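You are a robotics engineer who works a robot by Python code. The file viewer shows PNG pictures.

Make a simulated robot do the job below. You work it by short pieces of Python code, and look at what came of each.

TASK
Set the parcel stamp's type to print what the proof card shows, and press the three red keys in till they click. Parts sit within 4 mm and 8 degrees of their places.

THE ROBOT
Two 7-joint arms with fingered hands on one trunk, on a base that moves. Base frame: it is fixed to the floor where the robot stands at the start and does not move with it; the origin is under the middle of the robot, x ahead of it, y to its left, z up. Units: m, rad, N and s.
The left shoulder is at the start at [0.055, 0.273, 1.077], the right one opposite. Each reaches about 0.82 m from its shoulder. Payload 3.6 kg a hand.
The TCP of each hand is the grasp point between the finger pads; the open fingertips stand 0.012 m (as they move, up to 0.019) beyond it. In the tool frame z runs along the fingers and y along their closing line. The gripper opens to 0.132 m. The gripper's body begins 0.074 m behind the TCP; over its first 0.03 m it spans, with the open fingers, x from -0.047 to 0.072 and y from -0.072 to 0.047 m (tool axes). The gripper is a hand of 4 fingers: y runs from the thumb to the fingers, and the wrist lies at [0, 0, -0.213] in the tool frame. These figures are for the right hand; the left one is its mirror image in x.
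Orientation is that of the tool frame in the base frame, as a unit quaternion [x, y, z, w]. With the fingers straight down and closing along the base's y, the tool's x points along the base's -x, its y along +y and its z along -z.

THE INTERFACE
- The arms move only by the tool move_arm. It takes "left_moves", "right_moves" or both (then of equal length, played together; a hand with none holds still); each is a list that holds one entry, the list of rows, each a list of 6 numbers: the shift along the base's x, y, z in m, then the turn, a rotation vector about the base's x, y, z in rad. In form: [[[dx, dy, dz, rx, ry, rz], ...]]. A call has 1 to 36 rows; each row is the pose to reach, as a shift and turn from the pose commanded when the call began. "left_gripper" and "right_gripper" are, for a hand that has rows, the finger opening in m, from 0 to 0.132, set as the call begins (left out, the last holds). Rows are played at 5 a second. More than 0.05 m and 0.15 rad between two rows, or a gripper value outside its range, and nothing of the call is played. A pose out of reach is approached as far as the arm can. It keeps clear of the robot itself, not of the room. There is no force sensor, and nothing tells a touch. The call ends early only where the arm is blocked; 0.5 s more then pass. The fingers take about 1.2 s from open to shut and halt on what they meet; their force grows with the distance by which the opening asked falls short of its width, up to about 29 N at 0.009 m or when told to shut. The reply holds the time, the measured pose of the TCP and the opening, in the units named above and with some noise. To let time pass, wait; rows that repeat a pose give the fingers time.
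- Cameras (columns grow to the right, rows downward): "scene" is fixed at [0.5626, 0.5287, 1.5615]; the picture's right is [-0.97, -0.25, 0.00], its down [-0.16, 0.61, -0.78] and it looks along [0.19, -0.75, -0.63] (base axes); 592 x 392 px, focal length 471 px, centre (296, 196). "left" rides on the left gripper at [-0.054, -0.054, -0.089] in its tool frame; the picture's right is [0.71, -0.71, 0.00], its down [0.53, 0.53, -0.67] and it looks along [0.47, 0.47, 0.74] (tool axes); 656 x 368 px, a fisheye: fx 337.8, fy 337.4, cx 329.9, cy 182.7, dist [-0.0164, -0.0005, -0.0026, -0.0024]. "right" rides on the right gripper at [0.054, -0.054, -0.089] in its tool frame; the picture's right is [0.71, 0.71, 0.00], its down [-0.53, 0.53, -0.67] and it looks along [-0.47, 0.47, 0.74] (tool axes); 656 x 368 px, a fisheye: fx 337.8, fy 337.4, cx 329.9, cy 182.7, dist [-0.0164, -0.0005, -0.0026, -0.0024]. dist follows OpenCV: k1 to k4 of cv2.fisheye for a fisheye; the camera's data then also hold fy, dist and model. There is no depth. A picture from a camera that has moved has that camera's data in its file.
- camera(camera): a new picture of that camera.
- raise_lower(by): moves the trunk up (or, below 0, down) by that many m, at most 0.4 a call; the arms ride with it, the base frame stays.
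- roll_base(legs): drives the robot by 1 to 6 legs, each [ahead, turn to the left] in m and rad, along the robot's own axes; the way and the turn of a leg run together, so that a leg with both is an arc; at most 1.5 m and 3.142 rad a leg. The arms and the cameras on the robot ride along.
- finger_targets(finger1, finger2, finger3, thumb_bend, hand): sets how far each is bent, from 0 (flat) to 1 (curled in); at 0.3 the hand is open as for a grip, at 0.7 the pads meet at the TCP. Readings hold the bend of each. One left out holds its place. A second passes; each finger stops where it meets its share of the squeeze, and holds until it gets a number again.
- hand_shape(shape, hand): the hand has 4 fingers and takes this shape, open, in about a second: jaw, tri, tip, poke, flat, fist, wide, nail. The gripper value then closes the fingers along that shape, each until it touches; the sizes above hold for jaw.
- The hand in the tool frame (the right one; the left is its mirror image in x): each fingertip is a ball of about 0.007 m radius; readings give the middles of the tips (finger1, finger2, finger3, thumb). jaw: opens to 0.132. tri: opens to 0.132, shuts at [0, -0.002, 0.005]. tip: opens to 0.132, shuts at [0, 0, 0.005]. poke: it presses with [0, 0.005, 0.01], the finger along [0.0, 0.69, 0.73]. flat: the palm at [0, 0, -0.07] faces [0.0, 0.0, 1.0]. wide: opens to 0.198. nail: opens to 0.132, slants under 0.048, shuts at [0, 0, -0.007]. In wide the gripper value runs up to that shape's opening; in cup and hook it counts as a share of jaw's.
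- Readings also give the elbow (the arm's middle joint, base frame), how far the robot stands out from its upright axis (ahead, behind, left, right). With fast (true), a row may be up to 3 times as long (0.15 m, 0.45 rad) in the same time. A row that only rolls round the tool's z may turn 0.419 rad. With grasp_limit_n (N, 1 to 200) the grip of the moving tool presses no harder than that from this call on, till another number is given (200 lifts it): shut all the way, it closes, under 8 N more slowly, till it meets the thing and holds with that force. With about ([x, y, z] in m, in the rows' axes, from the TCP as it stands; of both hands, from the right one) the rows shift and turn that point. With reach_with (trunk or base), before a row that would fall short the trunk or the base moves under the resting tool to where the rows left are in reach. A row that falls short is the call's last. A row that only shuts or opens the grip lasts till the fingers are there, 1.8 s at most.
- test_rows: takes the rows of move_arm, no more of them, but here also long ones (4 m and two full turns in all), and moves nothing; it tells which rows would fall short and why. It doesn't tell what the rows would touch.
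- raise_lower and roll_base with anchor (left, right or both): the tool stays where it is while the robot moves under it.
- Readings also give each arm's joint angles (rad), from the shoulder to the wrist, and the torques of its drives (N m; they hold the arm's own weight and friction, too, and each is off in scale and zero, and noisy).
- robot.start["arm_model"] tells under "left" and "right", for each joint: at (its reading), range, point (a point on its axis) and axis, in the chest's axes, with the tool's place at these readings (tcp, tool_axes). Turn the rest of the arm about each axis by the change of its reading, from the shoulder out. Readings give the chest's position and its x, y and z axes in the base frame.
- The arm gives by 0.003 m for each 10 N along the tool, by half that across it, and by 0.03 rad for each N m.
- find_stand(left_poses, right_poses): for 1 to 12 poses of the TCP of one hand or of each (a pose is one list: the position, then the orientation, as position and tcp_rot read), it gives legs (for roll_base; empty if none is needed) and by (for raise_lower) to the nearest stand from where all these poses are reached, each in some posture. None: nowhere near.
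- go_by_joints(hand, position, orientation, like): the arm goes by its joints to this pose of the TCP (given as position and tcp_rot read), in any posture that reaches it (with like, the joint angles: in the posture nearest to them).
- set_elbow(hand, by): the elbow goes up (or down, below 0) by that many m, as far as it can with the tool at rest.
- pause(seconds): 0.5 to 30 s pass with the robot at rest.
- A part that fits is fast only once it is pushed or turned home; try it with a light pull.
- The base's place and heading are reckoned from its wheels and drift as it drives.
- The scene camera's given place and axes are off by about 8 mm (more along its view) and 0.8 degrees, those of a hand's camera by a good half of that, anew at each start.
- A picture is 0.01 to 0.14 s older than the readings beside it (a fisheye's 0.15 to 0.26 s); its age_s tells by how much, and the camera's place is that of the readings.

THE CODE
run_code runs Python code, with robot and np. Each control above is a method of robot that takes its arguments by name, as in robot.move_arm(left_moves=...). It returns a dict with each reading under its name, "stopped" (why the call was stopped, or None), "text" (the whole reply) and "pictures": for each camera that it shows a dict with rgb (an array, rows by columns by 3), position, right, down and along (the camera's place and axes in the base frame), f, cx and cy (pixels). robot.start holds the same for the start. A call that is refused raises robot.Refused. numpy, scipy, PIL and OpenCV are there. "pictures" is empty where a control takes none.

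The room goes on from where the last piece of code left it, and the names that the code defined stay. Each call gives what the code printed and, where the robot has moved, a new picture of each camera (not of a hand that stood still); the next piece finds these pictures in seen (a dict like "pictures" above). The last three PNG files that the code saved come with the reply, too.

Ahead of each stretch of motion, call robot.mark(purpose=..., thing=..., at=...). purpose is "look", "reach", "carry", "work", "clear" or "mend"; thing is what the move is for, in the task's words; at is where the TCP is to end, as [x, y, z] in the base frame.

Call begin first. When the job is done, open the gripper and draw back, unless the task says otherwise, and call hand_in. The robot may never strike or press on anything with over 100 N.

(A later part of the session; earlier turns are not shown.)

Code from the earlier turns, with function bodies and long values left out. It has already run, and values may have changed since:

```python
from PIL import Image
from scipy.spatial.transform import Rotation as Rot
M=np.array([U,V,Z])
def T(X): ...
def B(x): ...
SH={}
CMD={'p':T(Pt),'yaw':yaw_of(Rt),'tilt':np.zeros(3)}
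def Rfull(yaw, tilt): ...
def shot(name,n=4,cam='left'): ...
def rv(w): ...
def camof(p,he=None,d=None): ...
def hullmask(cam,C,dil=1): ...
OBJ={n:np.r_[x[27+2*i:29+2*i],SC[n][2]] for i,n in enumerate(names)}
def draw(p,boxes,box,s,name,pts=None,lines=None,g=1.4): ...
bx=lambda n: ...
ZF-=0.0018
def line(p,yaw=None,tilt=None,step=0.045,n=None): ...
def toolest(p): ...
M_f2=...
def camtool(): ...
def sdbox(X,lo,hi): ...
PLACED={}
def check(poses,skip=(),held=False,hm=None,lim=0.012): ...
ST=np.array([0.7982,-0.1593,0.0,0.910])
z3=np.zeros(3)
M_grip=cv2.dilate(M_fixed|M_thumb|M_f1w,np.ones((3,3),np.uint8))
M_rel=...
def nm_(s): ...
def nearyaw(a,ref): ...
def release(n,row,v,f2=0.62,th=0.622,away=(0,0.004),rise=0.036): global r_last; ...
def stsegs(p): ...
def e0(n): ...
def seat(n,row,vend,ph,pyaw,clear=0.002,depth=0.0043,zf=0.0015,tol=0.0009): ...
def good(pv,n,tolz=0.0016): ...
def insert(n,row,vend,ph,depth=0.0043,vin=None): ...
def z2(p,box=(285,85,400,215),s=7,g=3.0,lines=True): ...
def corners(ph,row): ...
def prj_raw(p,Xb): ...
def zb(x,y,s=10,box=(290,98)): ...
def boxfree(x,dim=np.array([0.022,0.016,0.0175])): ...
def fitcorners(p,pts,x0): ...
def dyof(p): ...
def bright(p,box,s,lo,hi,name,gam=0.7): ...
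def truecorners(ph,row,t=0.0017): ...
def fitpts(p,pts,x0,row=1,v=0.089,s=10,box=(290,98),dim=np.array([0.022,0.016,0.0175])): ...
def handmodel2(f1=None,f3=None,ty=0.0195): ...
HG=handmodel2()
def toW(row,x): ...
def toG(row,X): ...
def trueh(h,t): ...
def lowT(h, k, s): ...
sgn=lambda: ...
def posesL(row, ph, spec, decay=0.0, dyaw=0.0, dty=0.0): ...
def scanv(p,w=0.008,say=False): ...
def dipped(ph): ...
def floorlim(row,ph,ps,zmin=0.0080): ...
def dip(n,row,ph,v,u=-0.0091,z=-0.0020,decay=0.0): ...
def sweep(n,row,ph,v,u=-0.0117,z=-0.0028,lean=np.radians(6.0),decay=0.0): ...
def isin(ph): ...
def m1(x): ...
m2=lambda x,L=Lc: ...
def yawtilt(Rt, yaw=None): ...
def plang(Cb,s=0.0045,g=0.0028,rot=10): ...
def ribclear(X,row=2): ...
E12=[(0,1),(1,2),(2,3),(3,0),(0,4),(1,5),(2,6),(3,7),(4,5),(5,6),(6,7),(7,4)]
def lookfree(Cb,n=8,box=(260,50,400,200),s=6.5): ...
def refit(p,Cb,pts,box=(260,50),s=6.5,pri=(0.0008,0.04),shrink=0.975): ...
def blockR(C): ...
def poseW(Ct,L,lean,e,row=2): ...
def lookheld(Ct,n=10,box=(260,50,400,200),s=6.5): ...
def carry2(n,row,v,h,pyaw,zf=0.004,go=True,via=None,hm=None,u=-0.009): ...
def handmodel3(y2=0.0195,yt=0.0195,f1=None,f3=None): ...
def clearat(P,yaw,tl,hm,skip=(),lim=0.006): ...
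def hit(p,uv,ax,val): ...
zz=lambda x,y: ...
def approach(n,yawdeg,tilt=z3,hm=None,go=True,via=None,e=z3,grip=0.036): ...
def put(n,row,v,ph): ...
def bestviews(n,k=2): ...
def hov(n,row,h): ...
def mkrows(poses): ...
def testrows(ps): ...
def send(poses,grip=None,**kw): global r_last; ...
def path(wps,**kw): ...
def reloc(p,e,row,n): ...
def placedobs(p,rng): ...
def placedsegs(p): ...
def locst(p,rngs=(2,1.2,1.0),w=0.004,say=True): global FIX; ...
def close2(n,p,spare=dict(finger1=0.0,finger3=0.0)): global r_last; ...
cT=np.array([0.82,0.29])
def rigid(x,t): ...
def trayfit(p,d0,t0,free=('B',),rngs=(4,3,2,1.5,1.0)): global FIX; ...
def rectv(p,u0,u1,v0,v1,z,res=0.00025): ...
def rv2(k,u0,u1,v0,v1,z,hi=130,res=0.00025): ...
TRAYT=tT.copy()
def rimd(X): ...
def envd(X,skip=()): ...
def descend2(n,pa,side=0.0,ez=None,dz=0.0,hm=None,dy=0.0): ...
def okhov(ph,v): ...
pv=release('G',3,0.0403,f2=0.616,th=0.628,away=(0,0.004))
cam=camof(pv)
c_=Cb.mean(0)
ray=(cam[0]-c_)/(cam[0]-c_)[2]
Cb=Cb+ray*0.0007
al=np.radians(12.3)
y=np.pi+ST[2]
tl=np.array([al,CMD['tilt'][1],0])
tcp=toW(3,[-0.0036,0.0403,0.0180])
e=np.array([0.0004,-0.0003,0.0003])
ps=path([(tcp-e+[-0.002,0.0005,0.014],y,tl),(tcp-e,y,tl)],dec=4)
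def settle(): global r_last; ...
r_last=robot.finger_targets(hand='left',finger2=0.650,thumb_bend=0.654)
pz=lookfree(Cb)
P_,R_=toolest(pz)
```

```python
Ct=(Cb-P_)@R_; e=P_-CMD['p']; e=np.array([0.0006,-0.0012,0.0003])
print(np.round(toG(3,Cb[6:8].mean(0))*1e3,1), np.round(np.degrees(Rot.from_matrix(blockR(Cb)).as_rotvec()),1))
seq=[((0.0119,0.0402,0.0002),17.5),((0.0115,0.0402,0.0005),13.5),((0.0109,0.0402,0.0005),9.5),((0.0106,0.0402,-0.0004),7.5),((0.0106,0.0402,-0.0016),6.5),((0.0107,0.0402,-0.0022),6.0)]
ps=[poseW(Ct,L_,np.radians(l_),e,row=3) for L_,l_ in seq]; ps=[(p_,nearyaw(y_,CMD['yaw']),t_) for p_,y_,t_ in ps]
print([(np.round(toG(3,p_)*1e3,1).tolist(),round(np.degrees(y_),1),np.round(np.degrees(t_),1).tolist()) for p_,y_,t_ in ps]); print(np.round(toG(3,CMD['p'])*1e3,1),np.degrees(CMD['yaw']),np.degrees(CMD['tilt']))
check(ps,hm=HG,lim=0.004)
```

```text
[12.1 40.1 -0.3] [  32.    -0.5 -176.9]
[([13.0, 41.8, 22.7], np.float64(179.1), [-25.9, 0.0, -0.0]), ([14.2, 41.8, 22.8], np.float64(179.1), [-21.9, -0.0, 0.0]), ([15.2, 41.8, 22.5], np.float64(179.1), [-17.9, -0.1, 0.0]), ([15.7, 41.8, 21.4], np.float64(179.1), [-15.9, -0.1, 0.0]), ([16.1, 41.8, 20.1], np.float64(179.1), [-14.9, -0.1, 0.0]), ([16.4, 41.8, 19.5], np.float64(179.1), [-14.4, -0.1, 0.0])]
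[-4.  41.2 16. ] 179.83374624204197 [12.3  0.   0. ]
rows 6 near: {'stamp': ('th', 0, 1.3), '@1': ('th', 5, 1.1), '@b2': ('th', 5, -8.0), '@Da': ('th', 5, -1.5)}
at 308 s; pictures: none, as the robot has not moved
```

```python
def turnabout(piv,seq,row,lean0,de=z3):
    # rigidly turn the commanded tool about the groove axis through piv (world); seq: (new place of piv in groove coords, new lean in deg)
    out=[]; Rc=M@Rfull(CMD['yaw'],CMD['tilt']); axv=np.array([-np.sin(ST[2]),np.cos(ST[2]),0])
    for L_,l_ in seq:
        Q=rv(axv*np.radians(lean0-l_)); y_,t_=yawtilt(Q@Rc); y_=CMD['yaw']+(y_-CMD['yaw']+np.pi)%(2*np.pi)-np.pi
        out.append((toW(row,L_)+Q@(P_-piv)-(P_-CMD['p'])-de,y_,t_))
    return out
piv=Cb[6:8].mean(0); seq=[((a,0.0401,c),l_) for (a,b,c),l_ in seq]
ps=turnabout(piv,seq,3,20.5)
print([(np.round(toG(3,p_)*1e3,1).tolist(),round(np.degrees(y_),1),np.round(np.degrees(t_),1).tolist()) for p_,y_,t_ in ps]); check(ps,hm=HG,lim=0.004)
```

```text
[([-3.3, 41.2, 17.3], np.float64(179.8), [9.3, 0.0, 0.0]), ([-2.4, 41.2, 18.6], np.float64(179.8), [5.3, 0.0, 0.0]), ([-1.7, 41.2, 19.4], np.float64(179.8), [1.3, 0.0, 0.0]), ([-1.3, 41.2, 18.9], np.float64(179.8), [-0.7, 0.0, -0.0]), ([-0.9, 41.2, 17.9], np.float64(179.8), [-1.7, 0.0, -0.0]), ([-0.6, 41.2, 17.4], np.float64(179.8), [-2.2, 0.0, -0.0])]
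rows 6 near: {'stamp': ('f2', 0, -0.3), '@b2': ('th', 5, 2.5), '@A': ('th', 5, 3.6)}
at 308 s; pictures: none, as the robot has not moved
```

```python
send(ps); settle()
p=shot(nm_('Z'),8); p['d']=np.zeros(6); cam=camof(p); p['placed']=list(PLACED); p['mask']=M_grip|M_rel|M_f2|hullmask(camtool(),Ct,12); locst(p); P2,R2=toolest(p); C=Ct@R2.T+P2
box=(260,50,400,200); draw(p,[],box,6.5,'a.png',None,[(C[a],C[b]) for a,b in E12]+stsegs(p),g=2.2); bright(p,box,6.5,0,130,'b.png'); print(np.round(toG(3,C)[4:]*1e3,1)); pz=p
print('tips',np.round(toG(3,np.array(r_last['left_fingertips'])[[1,3]]@R2.T+P2)*1e3,1),np.round(r_last['left_joint torques'][:5],1),r_last['left_fingertips'])
```

```text
t 309.6 n 6 at [ 0.7607 -0.1735  0.9275] err mm [ 2.  -0.4 -2.1] deg [0.03 0.   0.08] gap 0.086 
loc rms 0.23 347 sd [0.04 0.06 0.05] vis-cmd [ 2.16 -0.22 -0.4 ] [ 0.21  0.06 -0.08] | cam-cmd [ 0.9 -0.3 -0.5] | tcp-cmd [ 2.  -0.3 -2.4]
[[-9.6 33.2 -5.5]
 [-9.7 49.2 -5.5]
 [12.2 49.4 -3.2]
 [12.3 33.4 -3.2]]
tips [[-16.9  40.6  13.2]
 [ 14.2  41.   13.1]] [16.6  5.1  6.  -0.4  0.3] [[-0.0995, -0.0002, -0.0123], [0.0004, 0.0182, 0.0045], [0.0977, 0.0002, -0.011], [0.0, -0.0128, 0.0034]]
at 310 s; pictures: scene, left, a.png, b.png
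```

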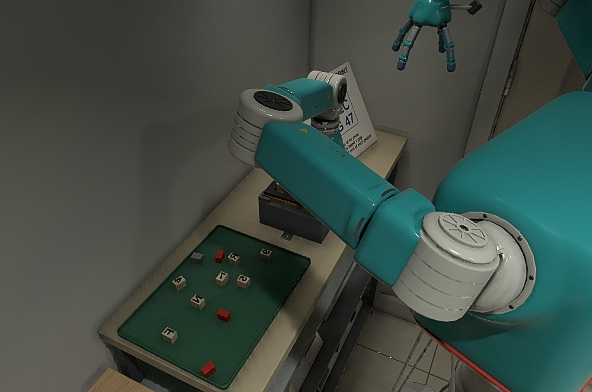

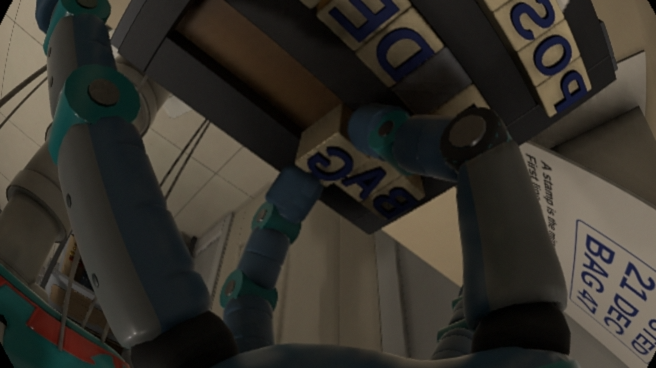

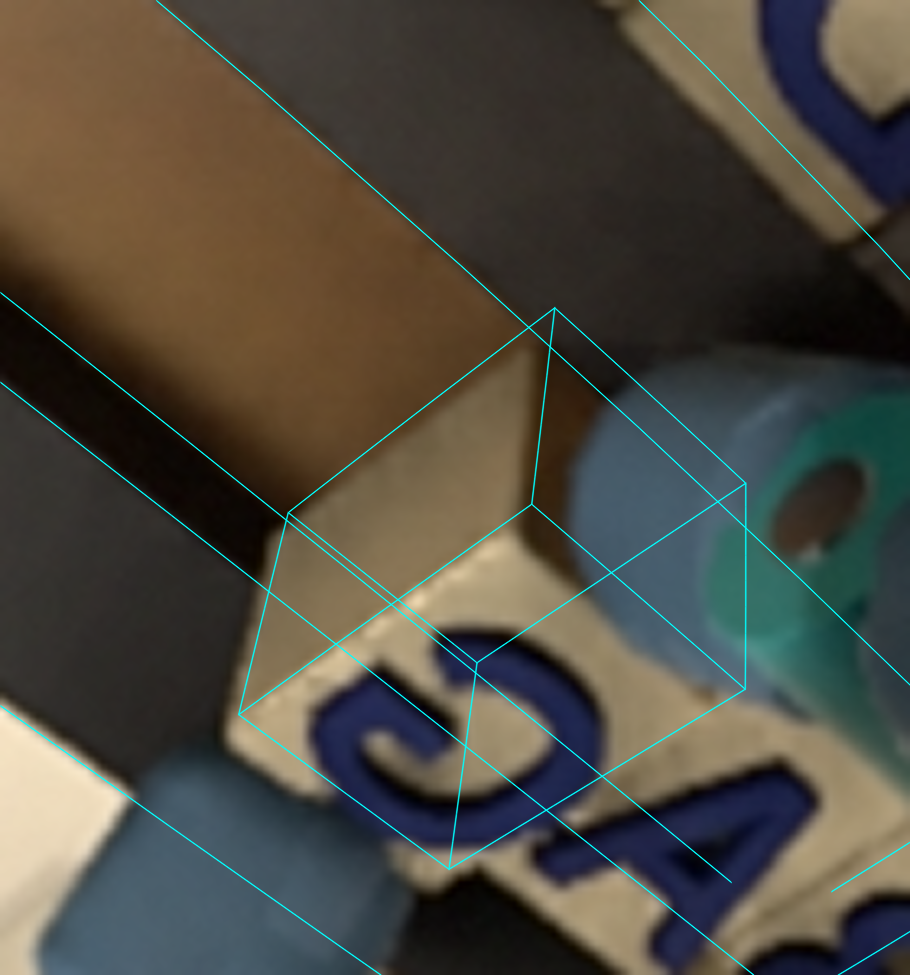

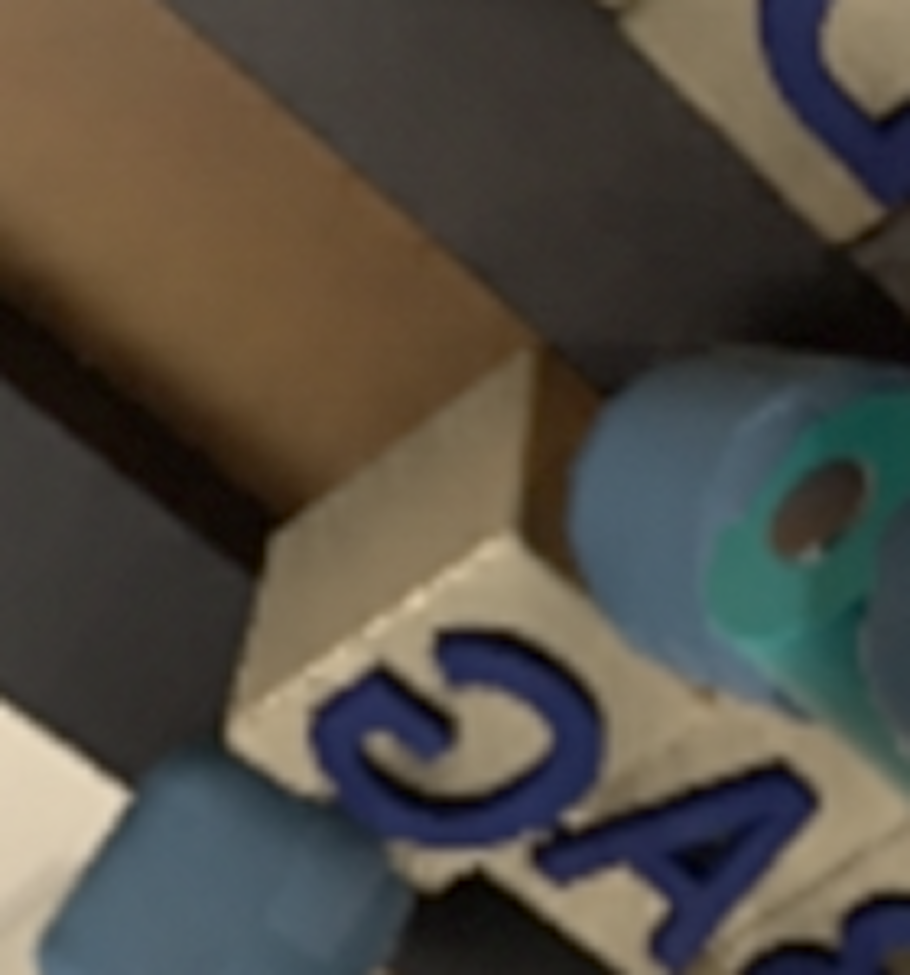

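```python
C2=fitpts(pz,{1:(220,738),0:(432,899),2:(516,533),6:(537,341),5:(267,537)},[0,0,-0.004,0,-0.1,0],row=3,v=0.0403,s=6.5,box=(260,50))
draw(pz,[],box,6.5,'a.png',None,[(C2[a],C2[b]) for a,b in E12]+stsegs(pz),g=2.2);
```

```text
[-0.7   0.56 -3.79] [-0.2072 -5.0955 -0.5116] [ 0.1   0.45 -0.59 -0.42  0.06  0.02  0.12 -0.49  0.31  0.44]
[[-13.3  33.   12.7]
 [-13.2  49.   12.6]
 [  8.8  48.9  14.6]
 [  8.7  32.9  14.6]
 [-11.7  32.9  -4.7]
 [-11.6  48.9  -4.8]
 [ 10.3  48.8  -2.8]
 [ 10.2  32.8  -2.8]]
tool [ 1.51 40.99 17.02]
tips [[-16.9  40.6  13.2]
 [ 14.2  41.   13.1]]
at 310 s; pictures: a.png
```

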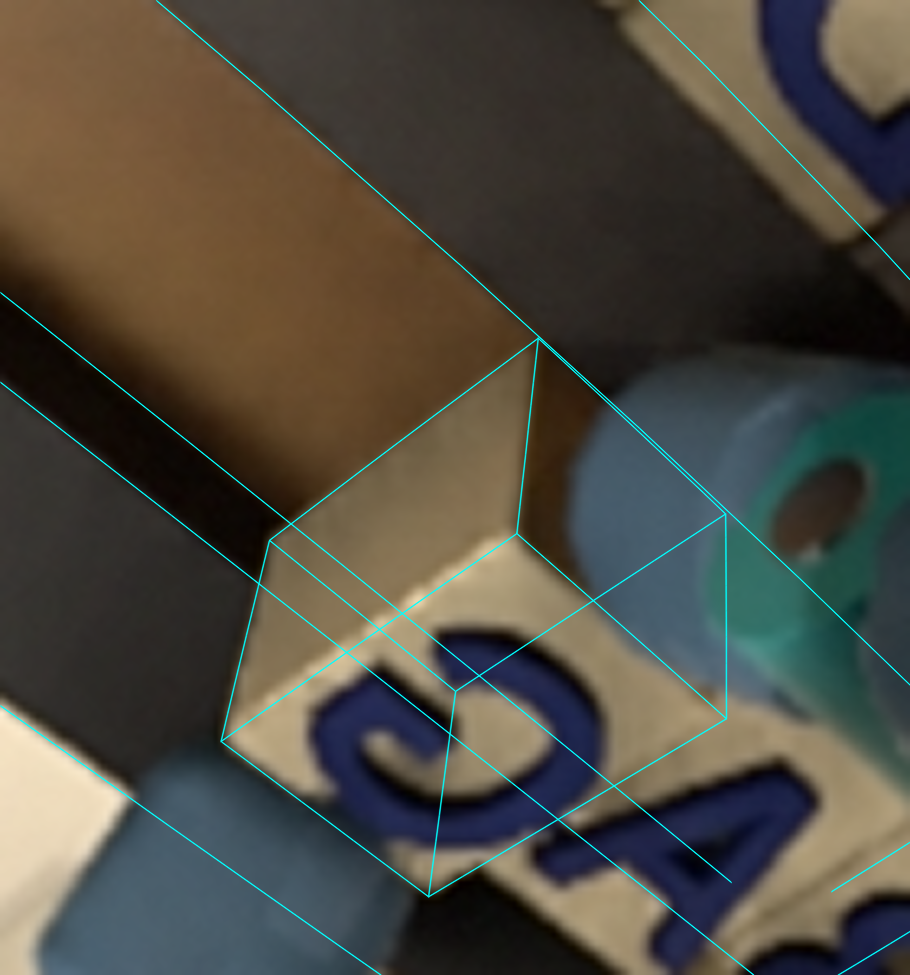

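```python
P_,R_=toolest(pz); c=CMD['p'].copy(); tl=CMD['tilt'].copy(); y=CMD['yaw']
ps=[(c+np.array([-0.0005,-0.0004,-0.0042])*s,y,tl+np.array([-np.radians(2.0),0,0])*s) for s in (0.25,0.65,0.92,1.0)]
check(ps,hm=HG,lim=0.004); send(ps); settle()
Ct=(C2-P_)@R_
p=shot(nm_('Z'),8); p['d']=np.zeros(6); cam=camof(p); p['placed']=list(PLACED); p['mask']=M_grip|M_rel|M_f2|hullmask(camtool(),Ct,12); locst(p); P2,R2=toolest(p); C=Ct@R2.T+P2
draw(p,[],box,6.5,'a.png',None,[(C[a],C[b]) for a,b in E12]+stsegs(p),g=2.2); bright(p,box,6.5,0,130,'b.png'); print(np.round(toG(3,C)[4:]*1e3,1)); pz=p
print('tips',np.round(toG(3,np.array(r_last['left_fingertips'])[[1,3]]@R2.T+P2)*1e3,1),np.round(r_last['left_joint torques'][:5],1),r_last['left_fingertips'])
```

```text
rows 4 near: {'stamp': ('th', 3, -1.6), '@1': ('th', 3, 3.1), '@b2': ('th', 3, -0.8), '@Da': ('th', 3, 2.4), '@A': ('th', 3, 2.6)}
t 311.4 n 4 at [ 0.7572 -0.1737  0.9276] err mm [-1.  -0.3  2.2] deg [-0.06 -0.3   0.08] gap 0.087 
loc rms 0.24 342 sd [0.03 0.07 0.05] vis-cmd [-0.12  0.16  2.49] [-0.26 -0.32  0.03] | cam-cmd [-1.2  0.8  1.5] | tcp-cmd [-0.9 -0.4  2.1]
[[-15.1  32.7  -5.6]
 [-15.   48.7  -5.8]
 [  6.9  48.6  -4.4]
 [  6.9  32.6  -4.3]]
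tips [[-16.7  40.6  10.5]
 [ 14.8  40.5   9. ]] [14.2  4.8  4.1 -0.6 -0.1] [[-0.0995, -0.0002, -0.0123], [0.0003, 0.015, 0.0062], [0.0977, 0.0002, -0.011], [0.0004, -0.0165, 0.0056]]
at 312 s; pictures: scene, a.png, b.png
```

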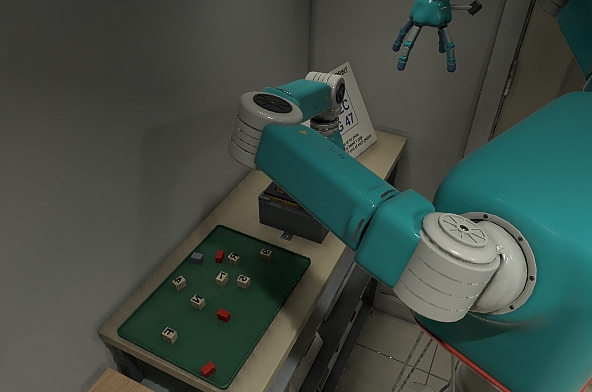

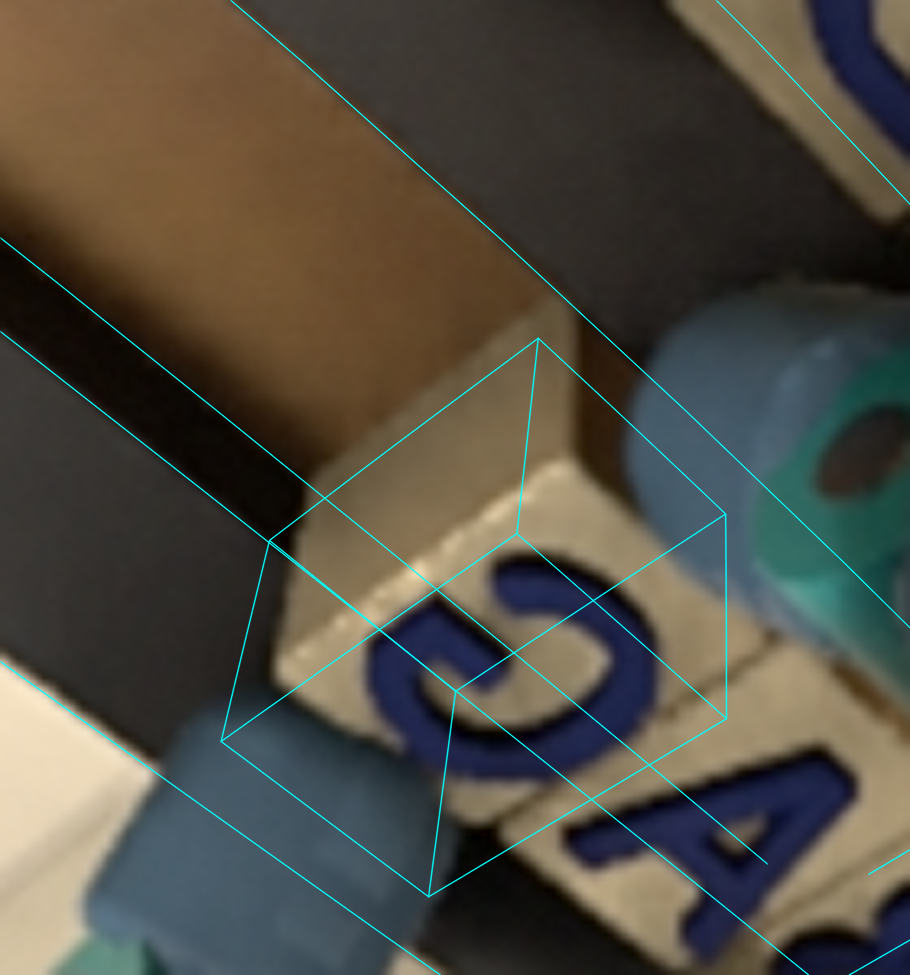

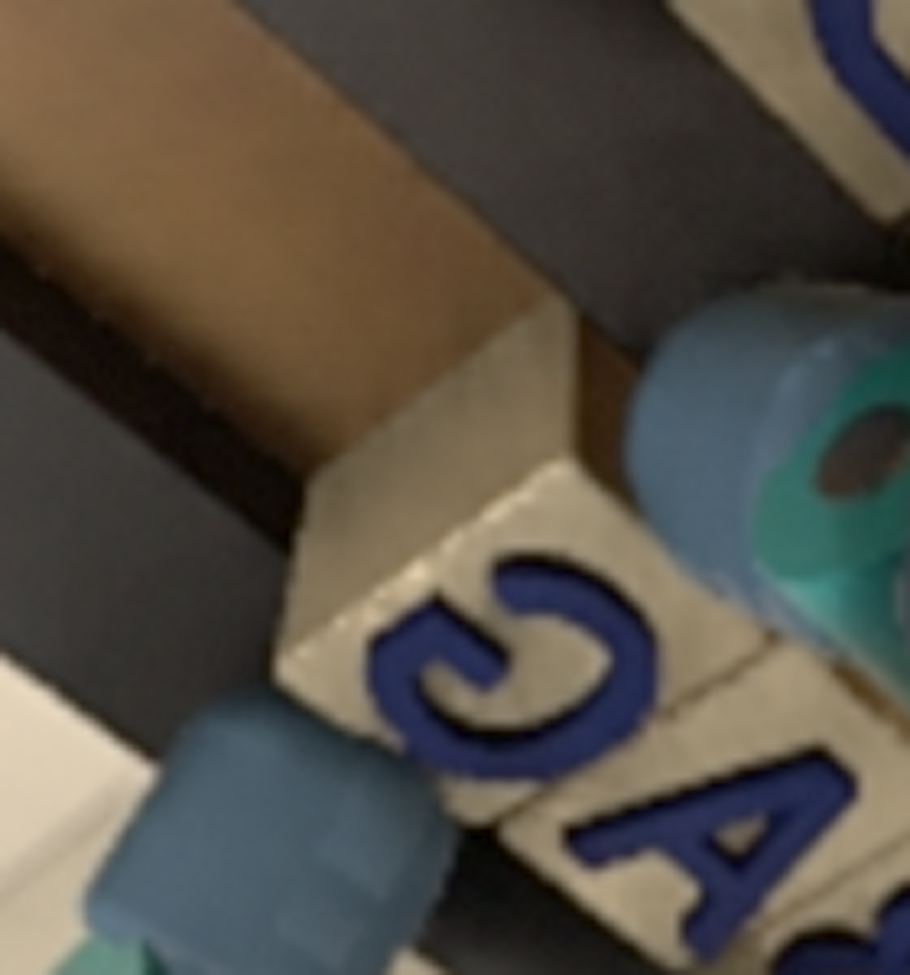

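```python
pv=release('G',3,0.0403,f2=0.620,th=0.634,away=(-0.001,0.004)); print('v',good(pv,'G'))
```

```text
tips [-0.0007, 0.0182, 0.0067] [0.0009, -0.0215, 0.0067]
t 314.4 n 4 at [ 0.7566 -0.17    0.9586] err mm [-0.6 -0.5 -2.8] deg [ 0.05  0.2  -0.01] gap 0.0904 
loc rms 0.22 388 sd [0.07 0.09 0.07] vis-cmd [ 0.06 -1.02 -2.76] [ 0.18  0.41 -0.06] | cam-cmd [-0.1 -0.5 -1.7] | tcp-cmd [-0.6 -0.5 -2.8]
  Ea u,v,z [ 0.14 72.13 -8.1 ] yaw -0.0 sd [0.3  0.45 1.67] rms 0.12 16
  Da u,v,z [ 0.01 56.64 -7.29] yaw -0.0 sd [0.06 0.15 0.37] rms 0.24 41
  b2 u,v,z [ 0.46 41.13 -6.44] yaw 0.3 sd [0.17 0.42 0.89] rms 0.15 34
  S u,v,z [ 0.14 40.5  -7.57] yaw 0.8 sd [0.25 0.87 1.62] rms 0.31 14
  1 u,v,z [-0.11 22.33 -9.61] yaw 1.7 sd [0.25 0.69 1.25] rms 0.28 22
  G u,v,z [-0.4  40.55 -8.01] yaw 0.6 sd [0.24 0.22 0.49] rms 0.3 42
  O u,v,z [ 0.38 24.08 -8.51] yaw 0.4 sd [0.12 0.27 0.45] rms 0.31 38
  A u,v,z [-0.16 25.32 -7.28] yaw -0.2 sd [0.5  0.55 0.97] rms 0.17 17
  P u,v,z [ 0.54  7.77 -9.04] yaw 0.1 sd [0.13 0.34 0.48] rms 0.24 35
  B u,v,z [-0.13  8.99 -7.37] yaw 0.6 sd [0.49 0.71 0.96] rms 0.1 15
v 0.040545651879308586
at 314 s; pictures: scene, left, a.png
```

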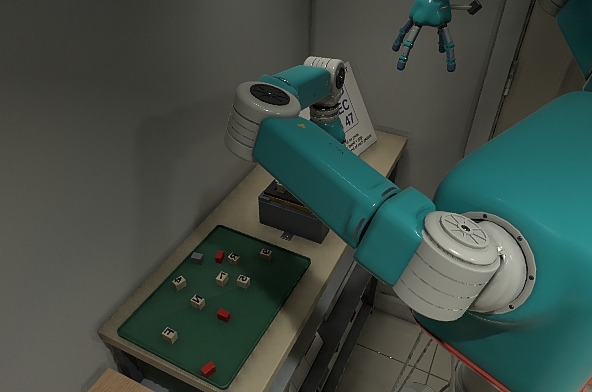

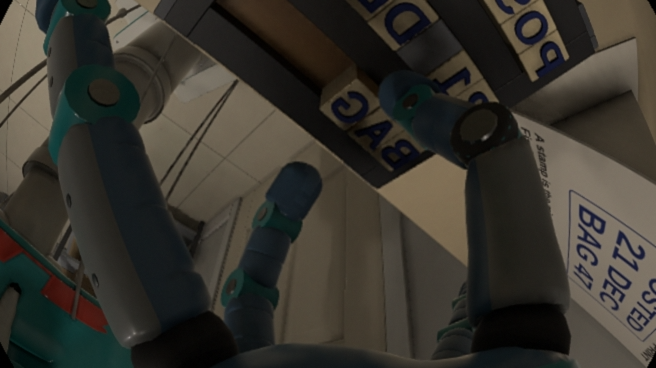

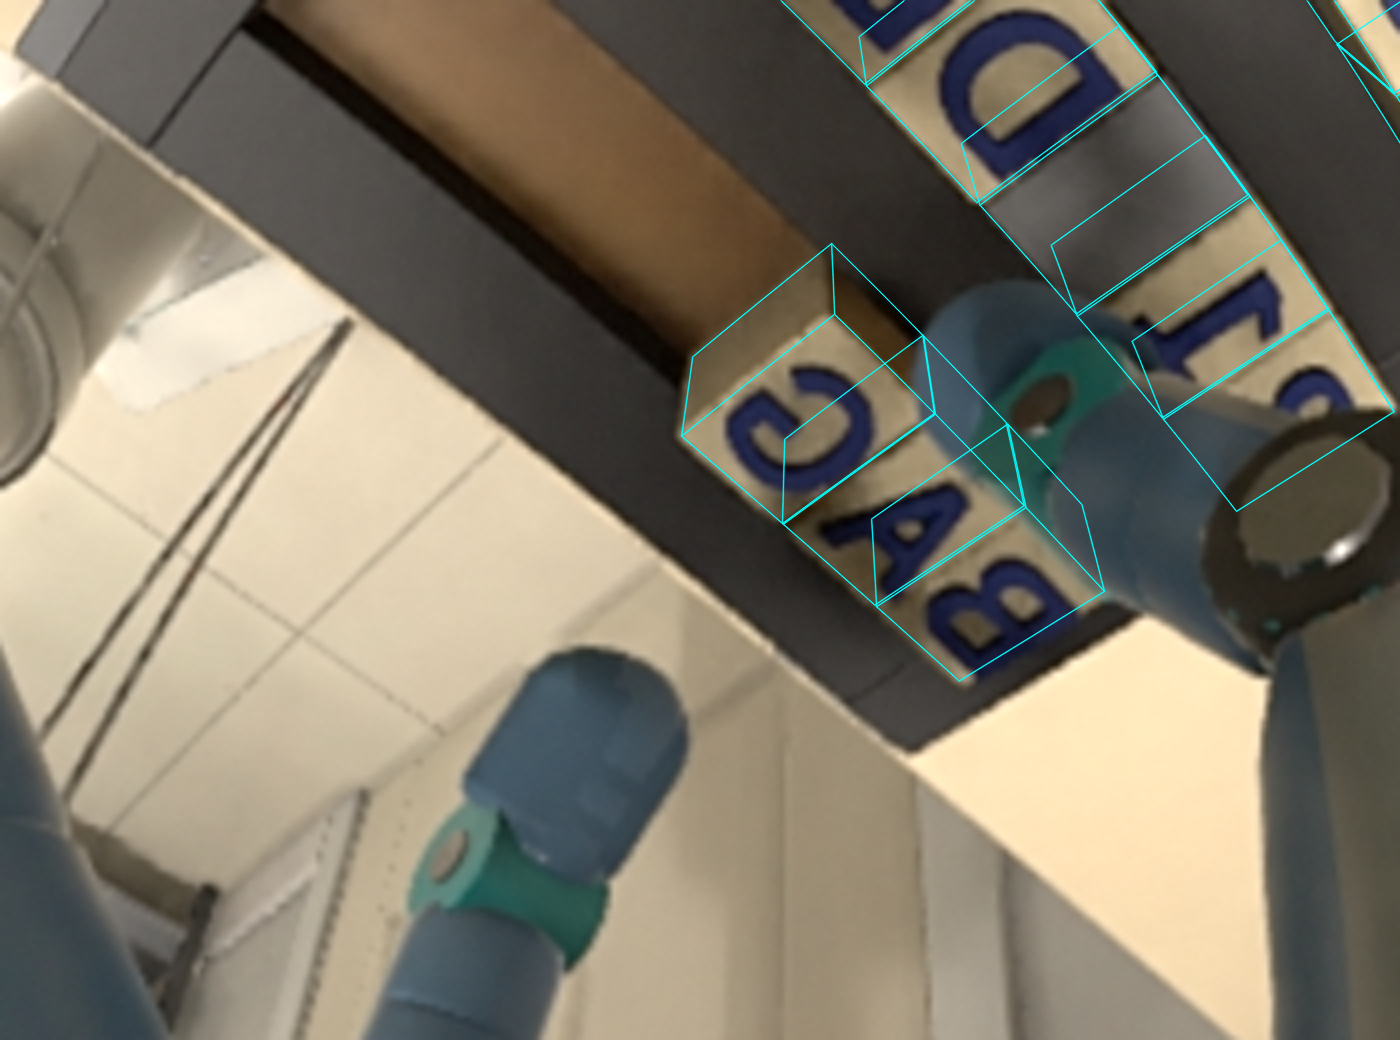

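```python
print(r_last['left_fingertips'],r_last['left_bend'])
ks=[k for k in SH if k[0]=='A'][-2:]; print(ks, OBJ['b1'], np.degrees(OBJ['b1'][2]))
def rimpts(u_old,z):
    return np.array([np.r_[rigid(np.array([u_old,v_,0]),TRAYT)[:2],z] for v_ in (-0.02,0.29)])
q=SH[ks[0]]; L_=[tuple(rimpts(0.952,0.831)),tuple(rimpts(0.957,0.831)),tuple(rimpts(0.952,ZF))]
draw(q,[bx('b1')],(150,120,330,300),6,'a.png',None,[(a+(b-a)*0.15,a+(b-a)*0.55) for a,b in L_],g=3);
Image.fromarray(np.concatenate([rv2(k,0.90,0.98,0.03,0.13,z_,hi=70,res=0.0002) for k in ks[:1] for z_ in (0.8218,0.831)],1)).save('b.png')
```

```text
[[-0.0995, -0.0002, -0.0123], [0.0, 0.0184, 0.0048], [0.0977, 0.0002, -0.011], [0.0, -0.0273, 0.0102]] [0.0, 0.62, 0.0, 0.64]
['A139', 'A140'] [0.9347 0.0898 0.1816] 10.40678986532527
at 314 s; pictures: a.png, b.png
```

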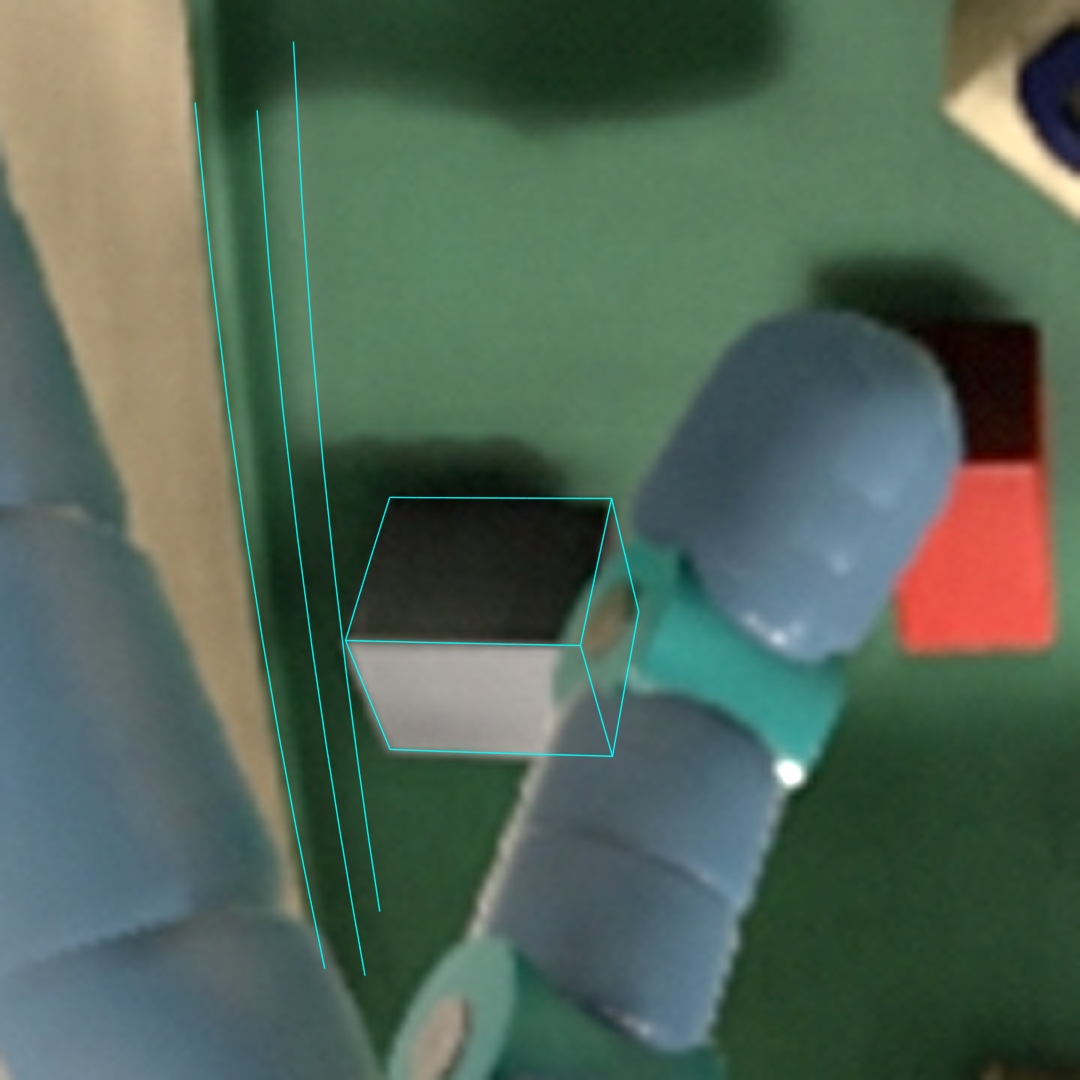

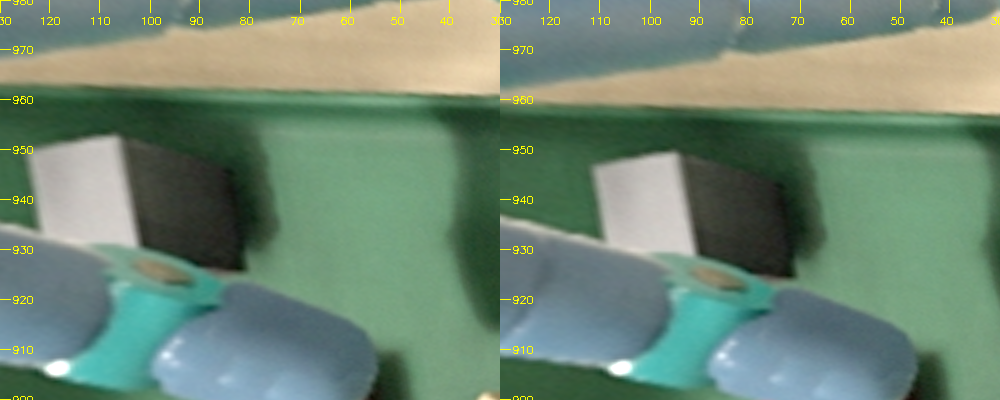

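```python
def rimd(X):
    t=TRAYT; c,s=np.cos(t[2]),np.sin(t[2]); Y=X.copy(); Y[:,:2]=(X[:,:2]-cT-t[:2])@np.array([[c,-s],[s,c]])+cT
    u0,u1,v0,v1,w,z=0.722,0.9575,-0.0315,0.304,0.004,0.831
    return np.min([sdbox(Y,np.array(a),np.array(b)) for a,b in [((u0,v0,0.8),(u0+w,v1,z)),((u1-w,v0,0.8),(u1,v1,z)),((u0,v0,0.8),(u1,v0+w,z)),((u0,v1-w,0.8),(u1,v1,z))]],0)
tlb=np.array([np.radians(-3.5),0,0]); hmb=handmodel3(0.0215,0.0215)
via=[(np.array([0.80,-0.02,0.962]),np.radians(110),z3),(np.array([0.875,0.075,0.945]),np.radians(45),tlb*0.6)]
ps=approach('b1',10,tilt=tlb,go=False,e=e0('b1'),via=via,hm=hmb); print([ (np.round(p_,3).tolist(),round(np.degrees(y))) for p_,y,t in ps][::2]); testrows(ps)
```

```text
b1 yaw 10.4 q7 -1.95
rows 26 near: {'b1': ('th', 25, 13.7)}
at grasp {'k1': ('th', 5.4), 'rim': ('f2', -0.2)}
[([0.758, -0.167, 0.961], 179), ([0.766, -0.139, 0.962], 165), ([0.775, -0.106, 0.962], 150), ([0.785, -0.074, 0.962], 135), ([0.794, -0.041, 0.962], 120), ([0.806, -0.012, 0.961], 104), ([0.824, 0.011, 0.956], 89), ([0.842, 0.034, 0.952], 73), ([0.86, 0.057, 0.948], 58), ([0.88, 0.076, 0.941], 42), ([0.906, 0.082, 0.918], 27), ([0.931, 0.087, 0.895], 12), ([0.933, 0.087, 0.863], 10)]
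every row is in reach
left fingertips at the last pose, as now bent (base frame): [[0.93, -0.195, 0.873], [0.952, -0.096, 0.857], [0.933, 0.002, 0.872], [0.906, -0.095, 0.849]]
at 314 s; pictures: scene
```

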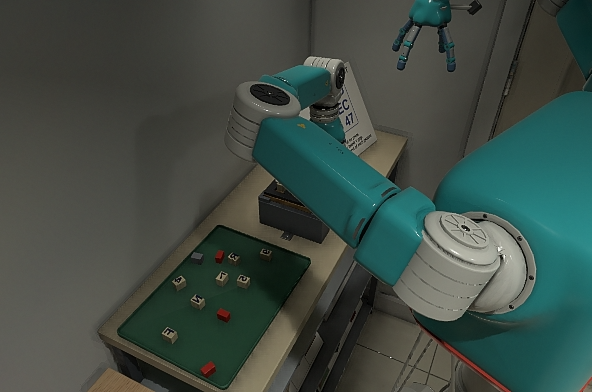

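```python
pa=approach('b1',10,tilt=tlb,e=e0('b1'),via=via,hm=hmb,grip=0.030); print(r_last['left_fingertips'],pa['d'][:3])
```

```text
b1 yaw 10.4 q7 -1.95
rows 26 near: {'b1': ('th', 25, 13.7)}
at grasp {'k1': ('th', 5.4), 'rim': ('f2', -0.2)}
t 320.0 n 26 at [0.9316 0.0872 0.8602] err mm [-1.7 -0.2 -1.7] deg [0.07 0.19 0.07] gap 0.0287 
loc rms 0.2 416 moved {'k3': [1.8, -1.2, 1.6]}
vis-cmd [-0.95  0.17 -0.9 ] [-0.14  0.36  0.01] | cam-cmd [ 0.4 -0.3 -0.7] | tcp-cmd [-1.7 -0.2 -1.7]
b1 [0.9348 0.0899] 10.2 pts 71 bend [0.05, 0.61, 0.05, 0.61]
[[-0.0966, 0.0, -0.0089], [0.0001, 0.0228, 0.005], [0.0958, 0.0004, -0.0099], [0.0002, -0.0211, 0.0048]] [-0.0013  0.0004 -0.0002]
at 320 s; pictures: scene, left, a.png
```

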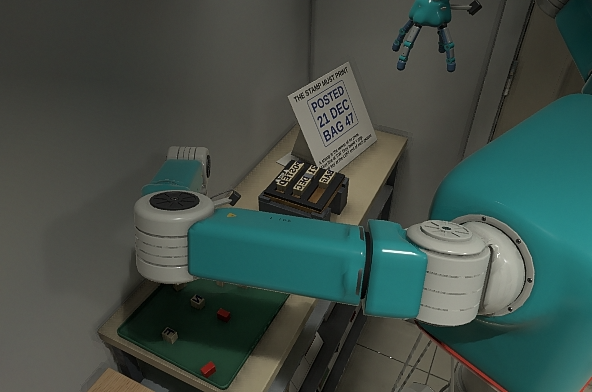

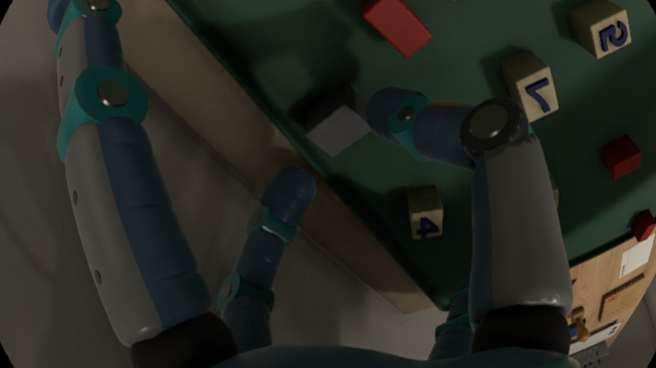

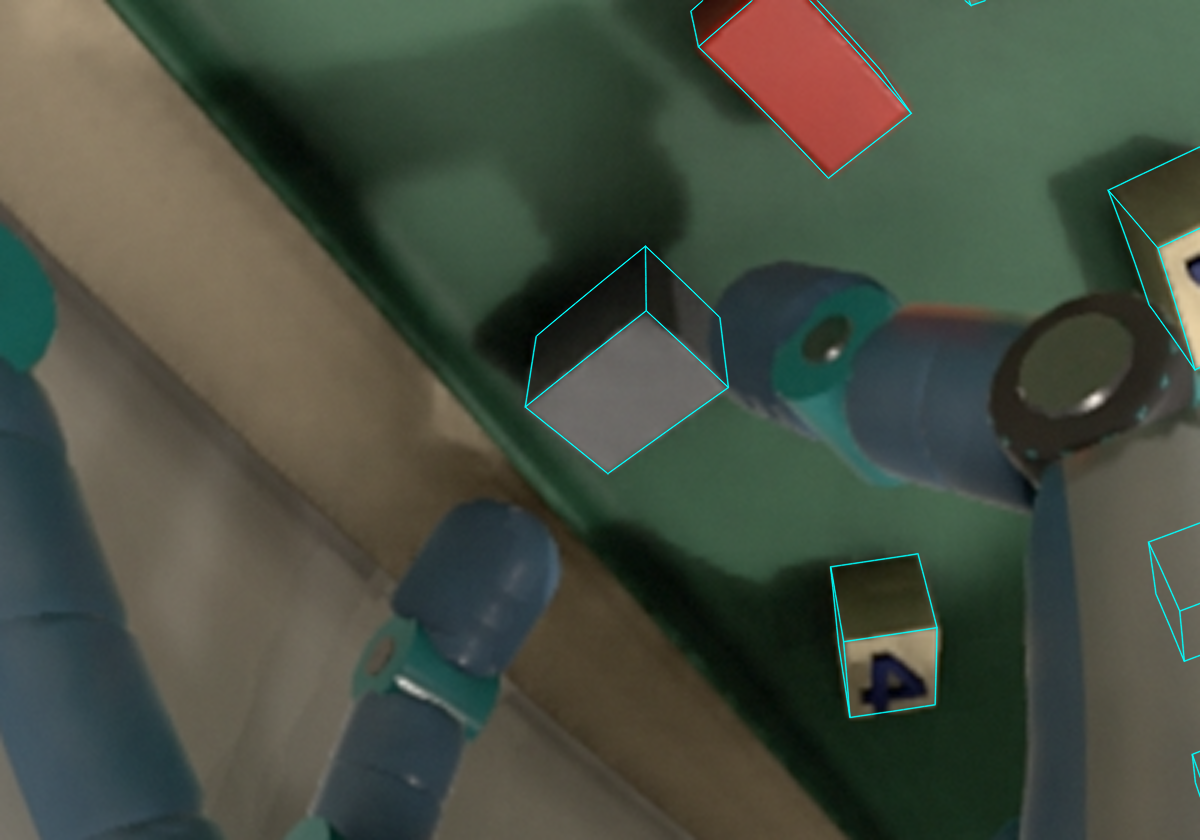

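```python
pd=descend2('b1',pa,dz=0.0018,dy=-0.0012,hm=hmb)
P_,R_=toolest(pd); tp=np.array([[0,0.0218,0.005],[0,-0.0215,0.005]])@R_.T+P_; print(tp, rimd(tp))
```

```text
rows 4 near: {'rim': ('f2', 3, 1.6)}
t 321.1 n 4 at [0.933  0.0882 0.8414] err mm [ 0.1 -0.6 -1.3] deg [0.07 0.19 0.26] gap 0.0289 
tq [14.6  6.2  5.2 -0.7]
loc rms 0.22 454 moved {}
vis-cmd [-1.11  0.61 -0.26] [-0.15  0.39  0.32] | cam-cmd [-0.2  1.7  0.7] | tcp-cmd [ 0.1 -0.6 -1.3]
b1 [0.9348 0.09  ] 9.7 pts 88 bend [0.05, 0.62, 0.05, 0.61]
to go tool [-0.28  1.09  1.55] yaw -0.81
[[0.9535 0.0935 0.8387]
 [0.911  0.0856 0.8363]] [0.0077 0.0438]
at 321 s; pictures: scene, left, a.png
```

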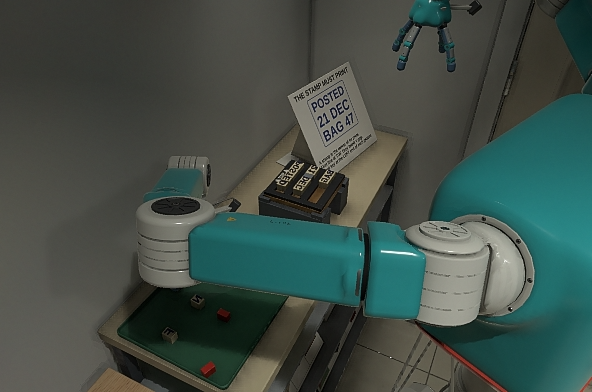

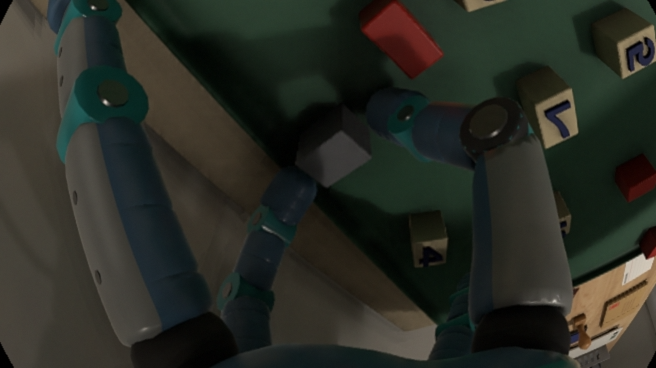

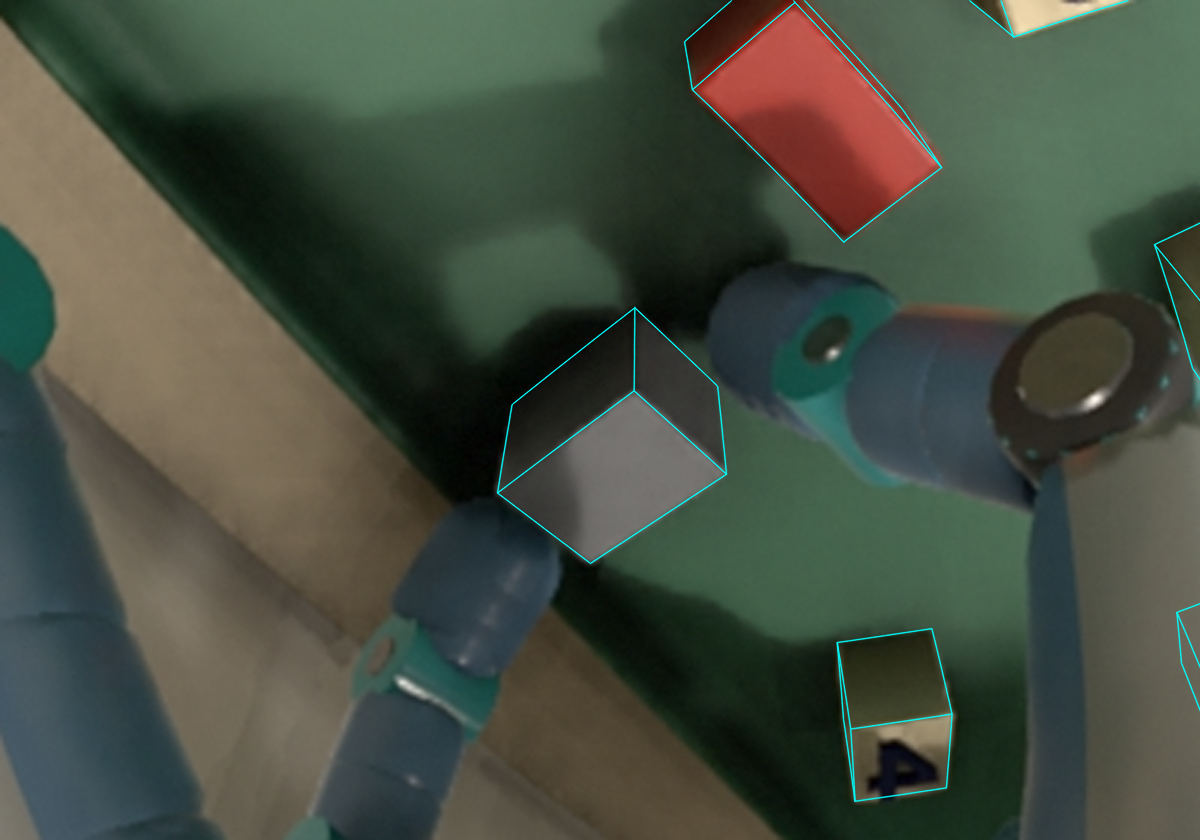

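```python
R_=toolest(pd)[1]; c=CMD['p'].copy(); y=CMD['yaw']-np.radians(0.5); din=R_@[-0.0003,-0.0038,0]; din[2]=0
send([(c+din*0.6,y,tlb),(c+din+[0,0,-0.0008],y,tlb),(c+din+[0,0,-0.0014],y,tlb)])
pd['tg']=np.zeros(3); pd['togo']=np.zeros(3); h=close2('b1',pd)
```

```text
t 321.7 n 3 at [0.9307 0.087  0.8414] err mm [ 1.5 -0.8  0.1] deg [ 0.09  0.2  -0.05] gap 0.0299 
tips [[-0.1001, 0.0001, -0.0127], [0.0, 0.0158, 0.0063], [0.0984, -0.0005, -0.0105], [0.0002, -0.0149, 0.0063]] fingers
in hand mm [2.16 1.42 0.52] deg [ 2.91 -0.23 -0.9 ] sd [0.28 0.23 0.44 0.55 0.45 0.4 ] rms 0.11 65
dy 0.67
at 323 s; pictures: scene, left, b.png
```

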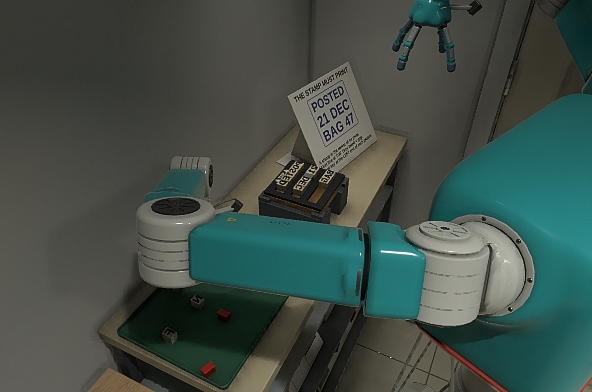

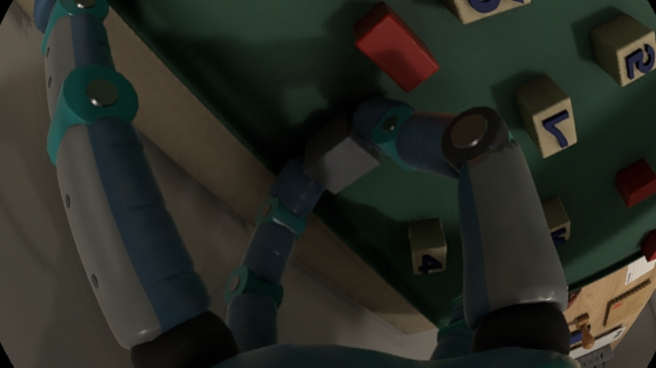

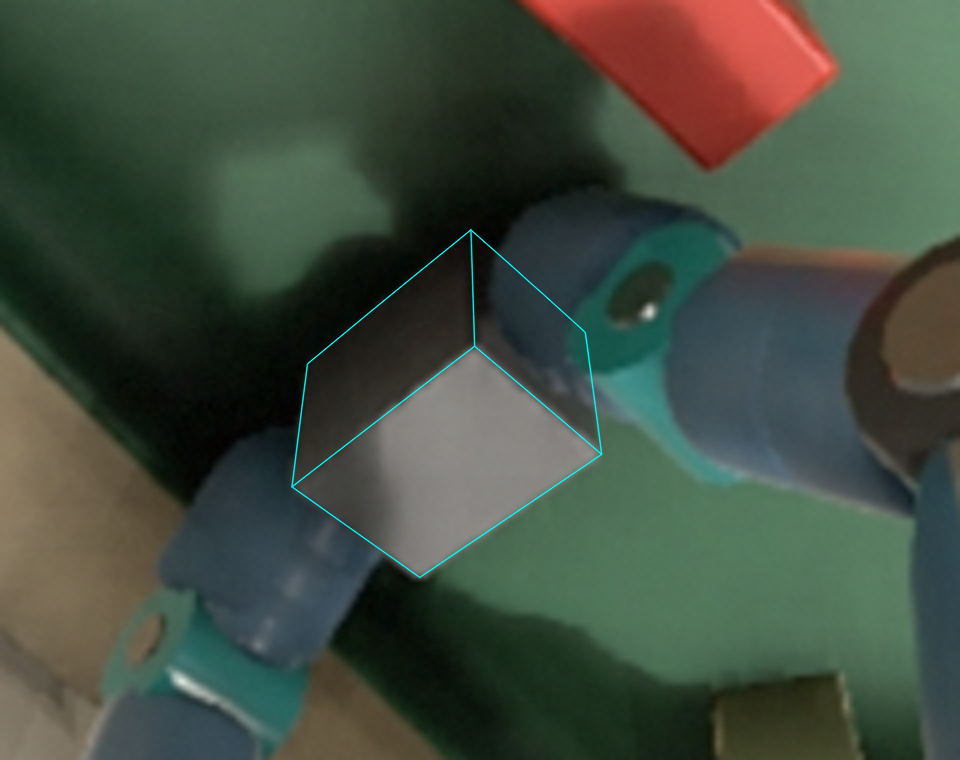

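```python
viab=[(0.912,0.078,0.925,28,0.1),(0.862,0.020,0.962,75,0.4)]
ps=carry2('b1',3,0.0563+0.008,h,180,go=False,via=viab); print([ (np.round(p_,3).tolist(),round(np.degrees(y))) for p_,y,t in ps][::2]); print(check(ps,held=True,hm=HG,lim=0.02,skip=('b1',)))
```

```text
rows 29 near: {'stamp': ('held', 28, 2.0), 'k1': ('th', 0, 3.0), '@Da': ('th', 28, 5.7), '@Ea': ('th', 28, 5.5), 'rim': ('f2', 0, 2.0)}
[([0.929, 0.088, 0.845], 10), ([0.923, 0.084, 0.892], 16), ([0.909, 0.074, 0.927], 31), ([0.893, 0.056, 0.939], 46), ([0.877, 0.037, 0.951], 61), ([0.861, 0.019, 0.962], 76), ([0.847, -0.003, 0.963], 91), ([0.832, -0.024, 0.963], 106), ([0.817, -0.046, 0.964], 121), ([0.802, -0.068, 0.965], 136), ([0.788, -0.089, 0.966], 151), ([0.773, -0.111, 0.966], 166), ([0.76, -0.132, 0.965], 179), ([0.759, -0.147, 0.938], 180), ([0.759, -0.148, 0.934], 180)]
rows 29 near: {'wall': ('wrist', 0, 18.6), 'stamp': ('held', 28, 2.0), '4': ('f3', 0, 13.3), 'k1': ('th', 0, 3.0), '@b2': ('th', 28, 14.8), '@Da': ('th', 28, 5.7), '@Ea': ('th', 28, 5.5), '@C': ('th', 28, 12.8), '@G': ('held', 28, 8.4), 'cradle': ('held', 28, 14.3), 'rim': ('f2', 0, 2.0)}
{'wall': ('wrist', 0, 18.6), 'stamp': ('held', 28, 2.0), '4': ('f3', 0, 13.3), 'k1': ('th', 0, 3.0), '@b2': ('th', 28, 14.8), '@Da': ('th', 28, 5.7), '@Ea': ('th', 28, 5.5), '@C': ('th', 28, 12.8), '@G': ('held', 28, 8.4), 'cradle': ('held', 28, 14.3), 'rim': ('f2', 0, 2.0)}
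at 323 s; pictures: none, as the robot has not moved
```

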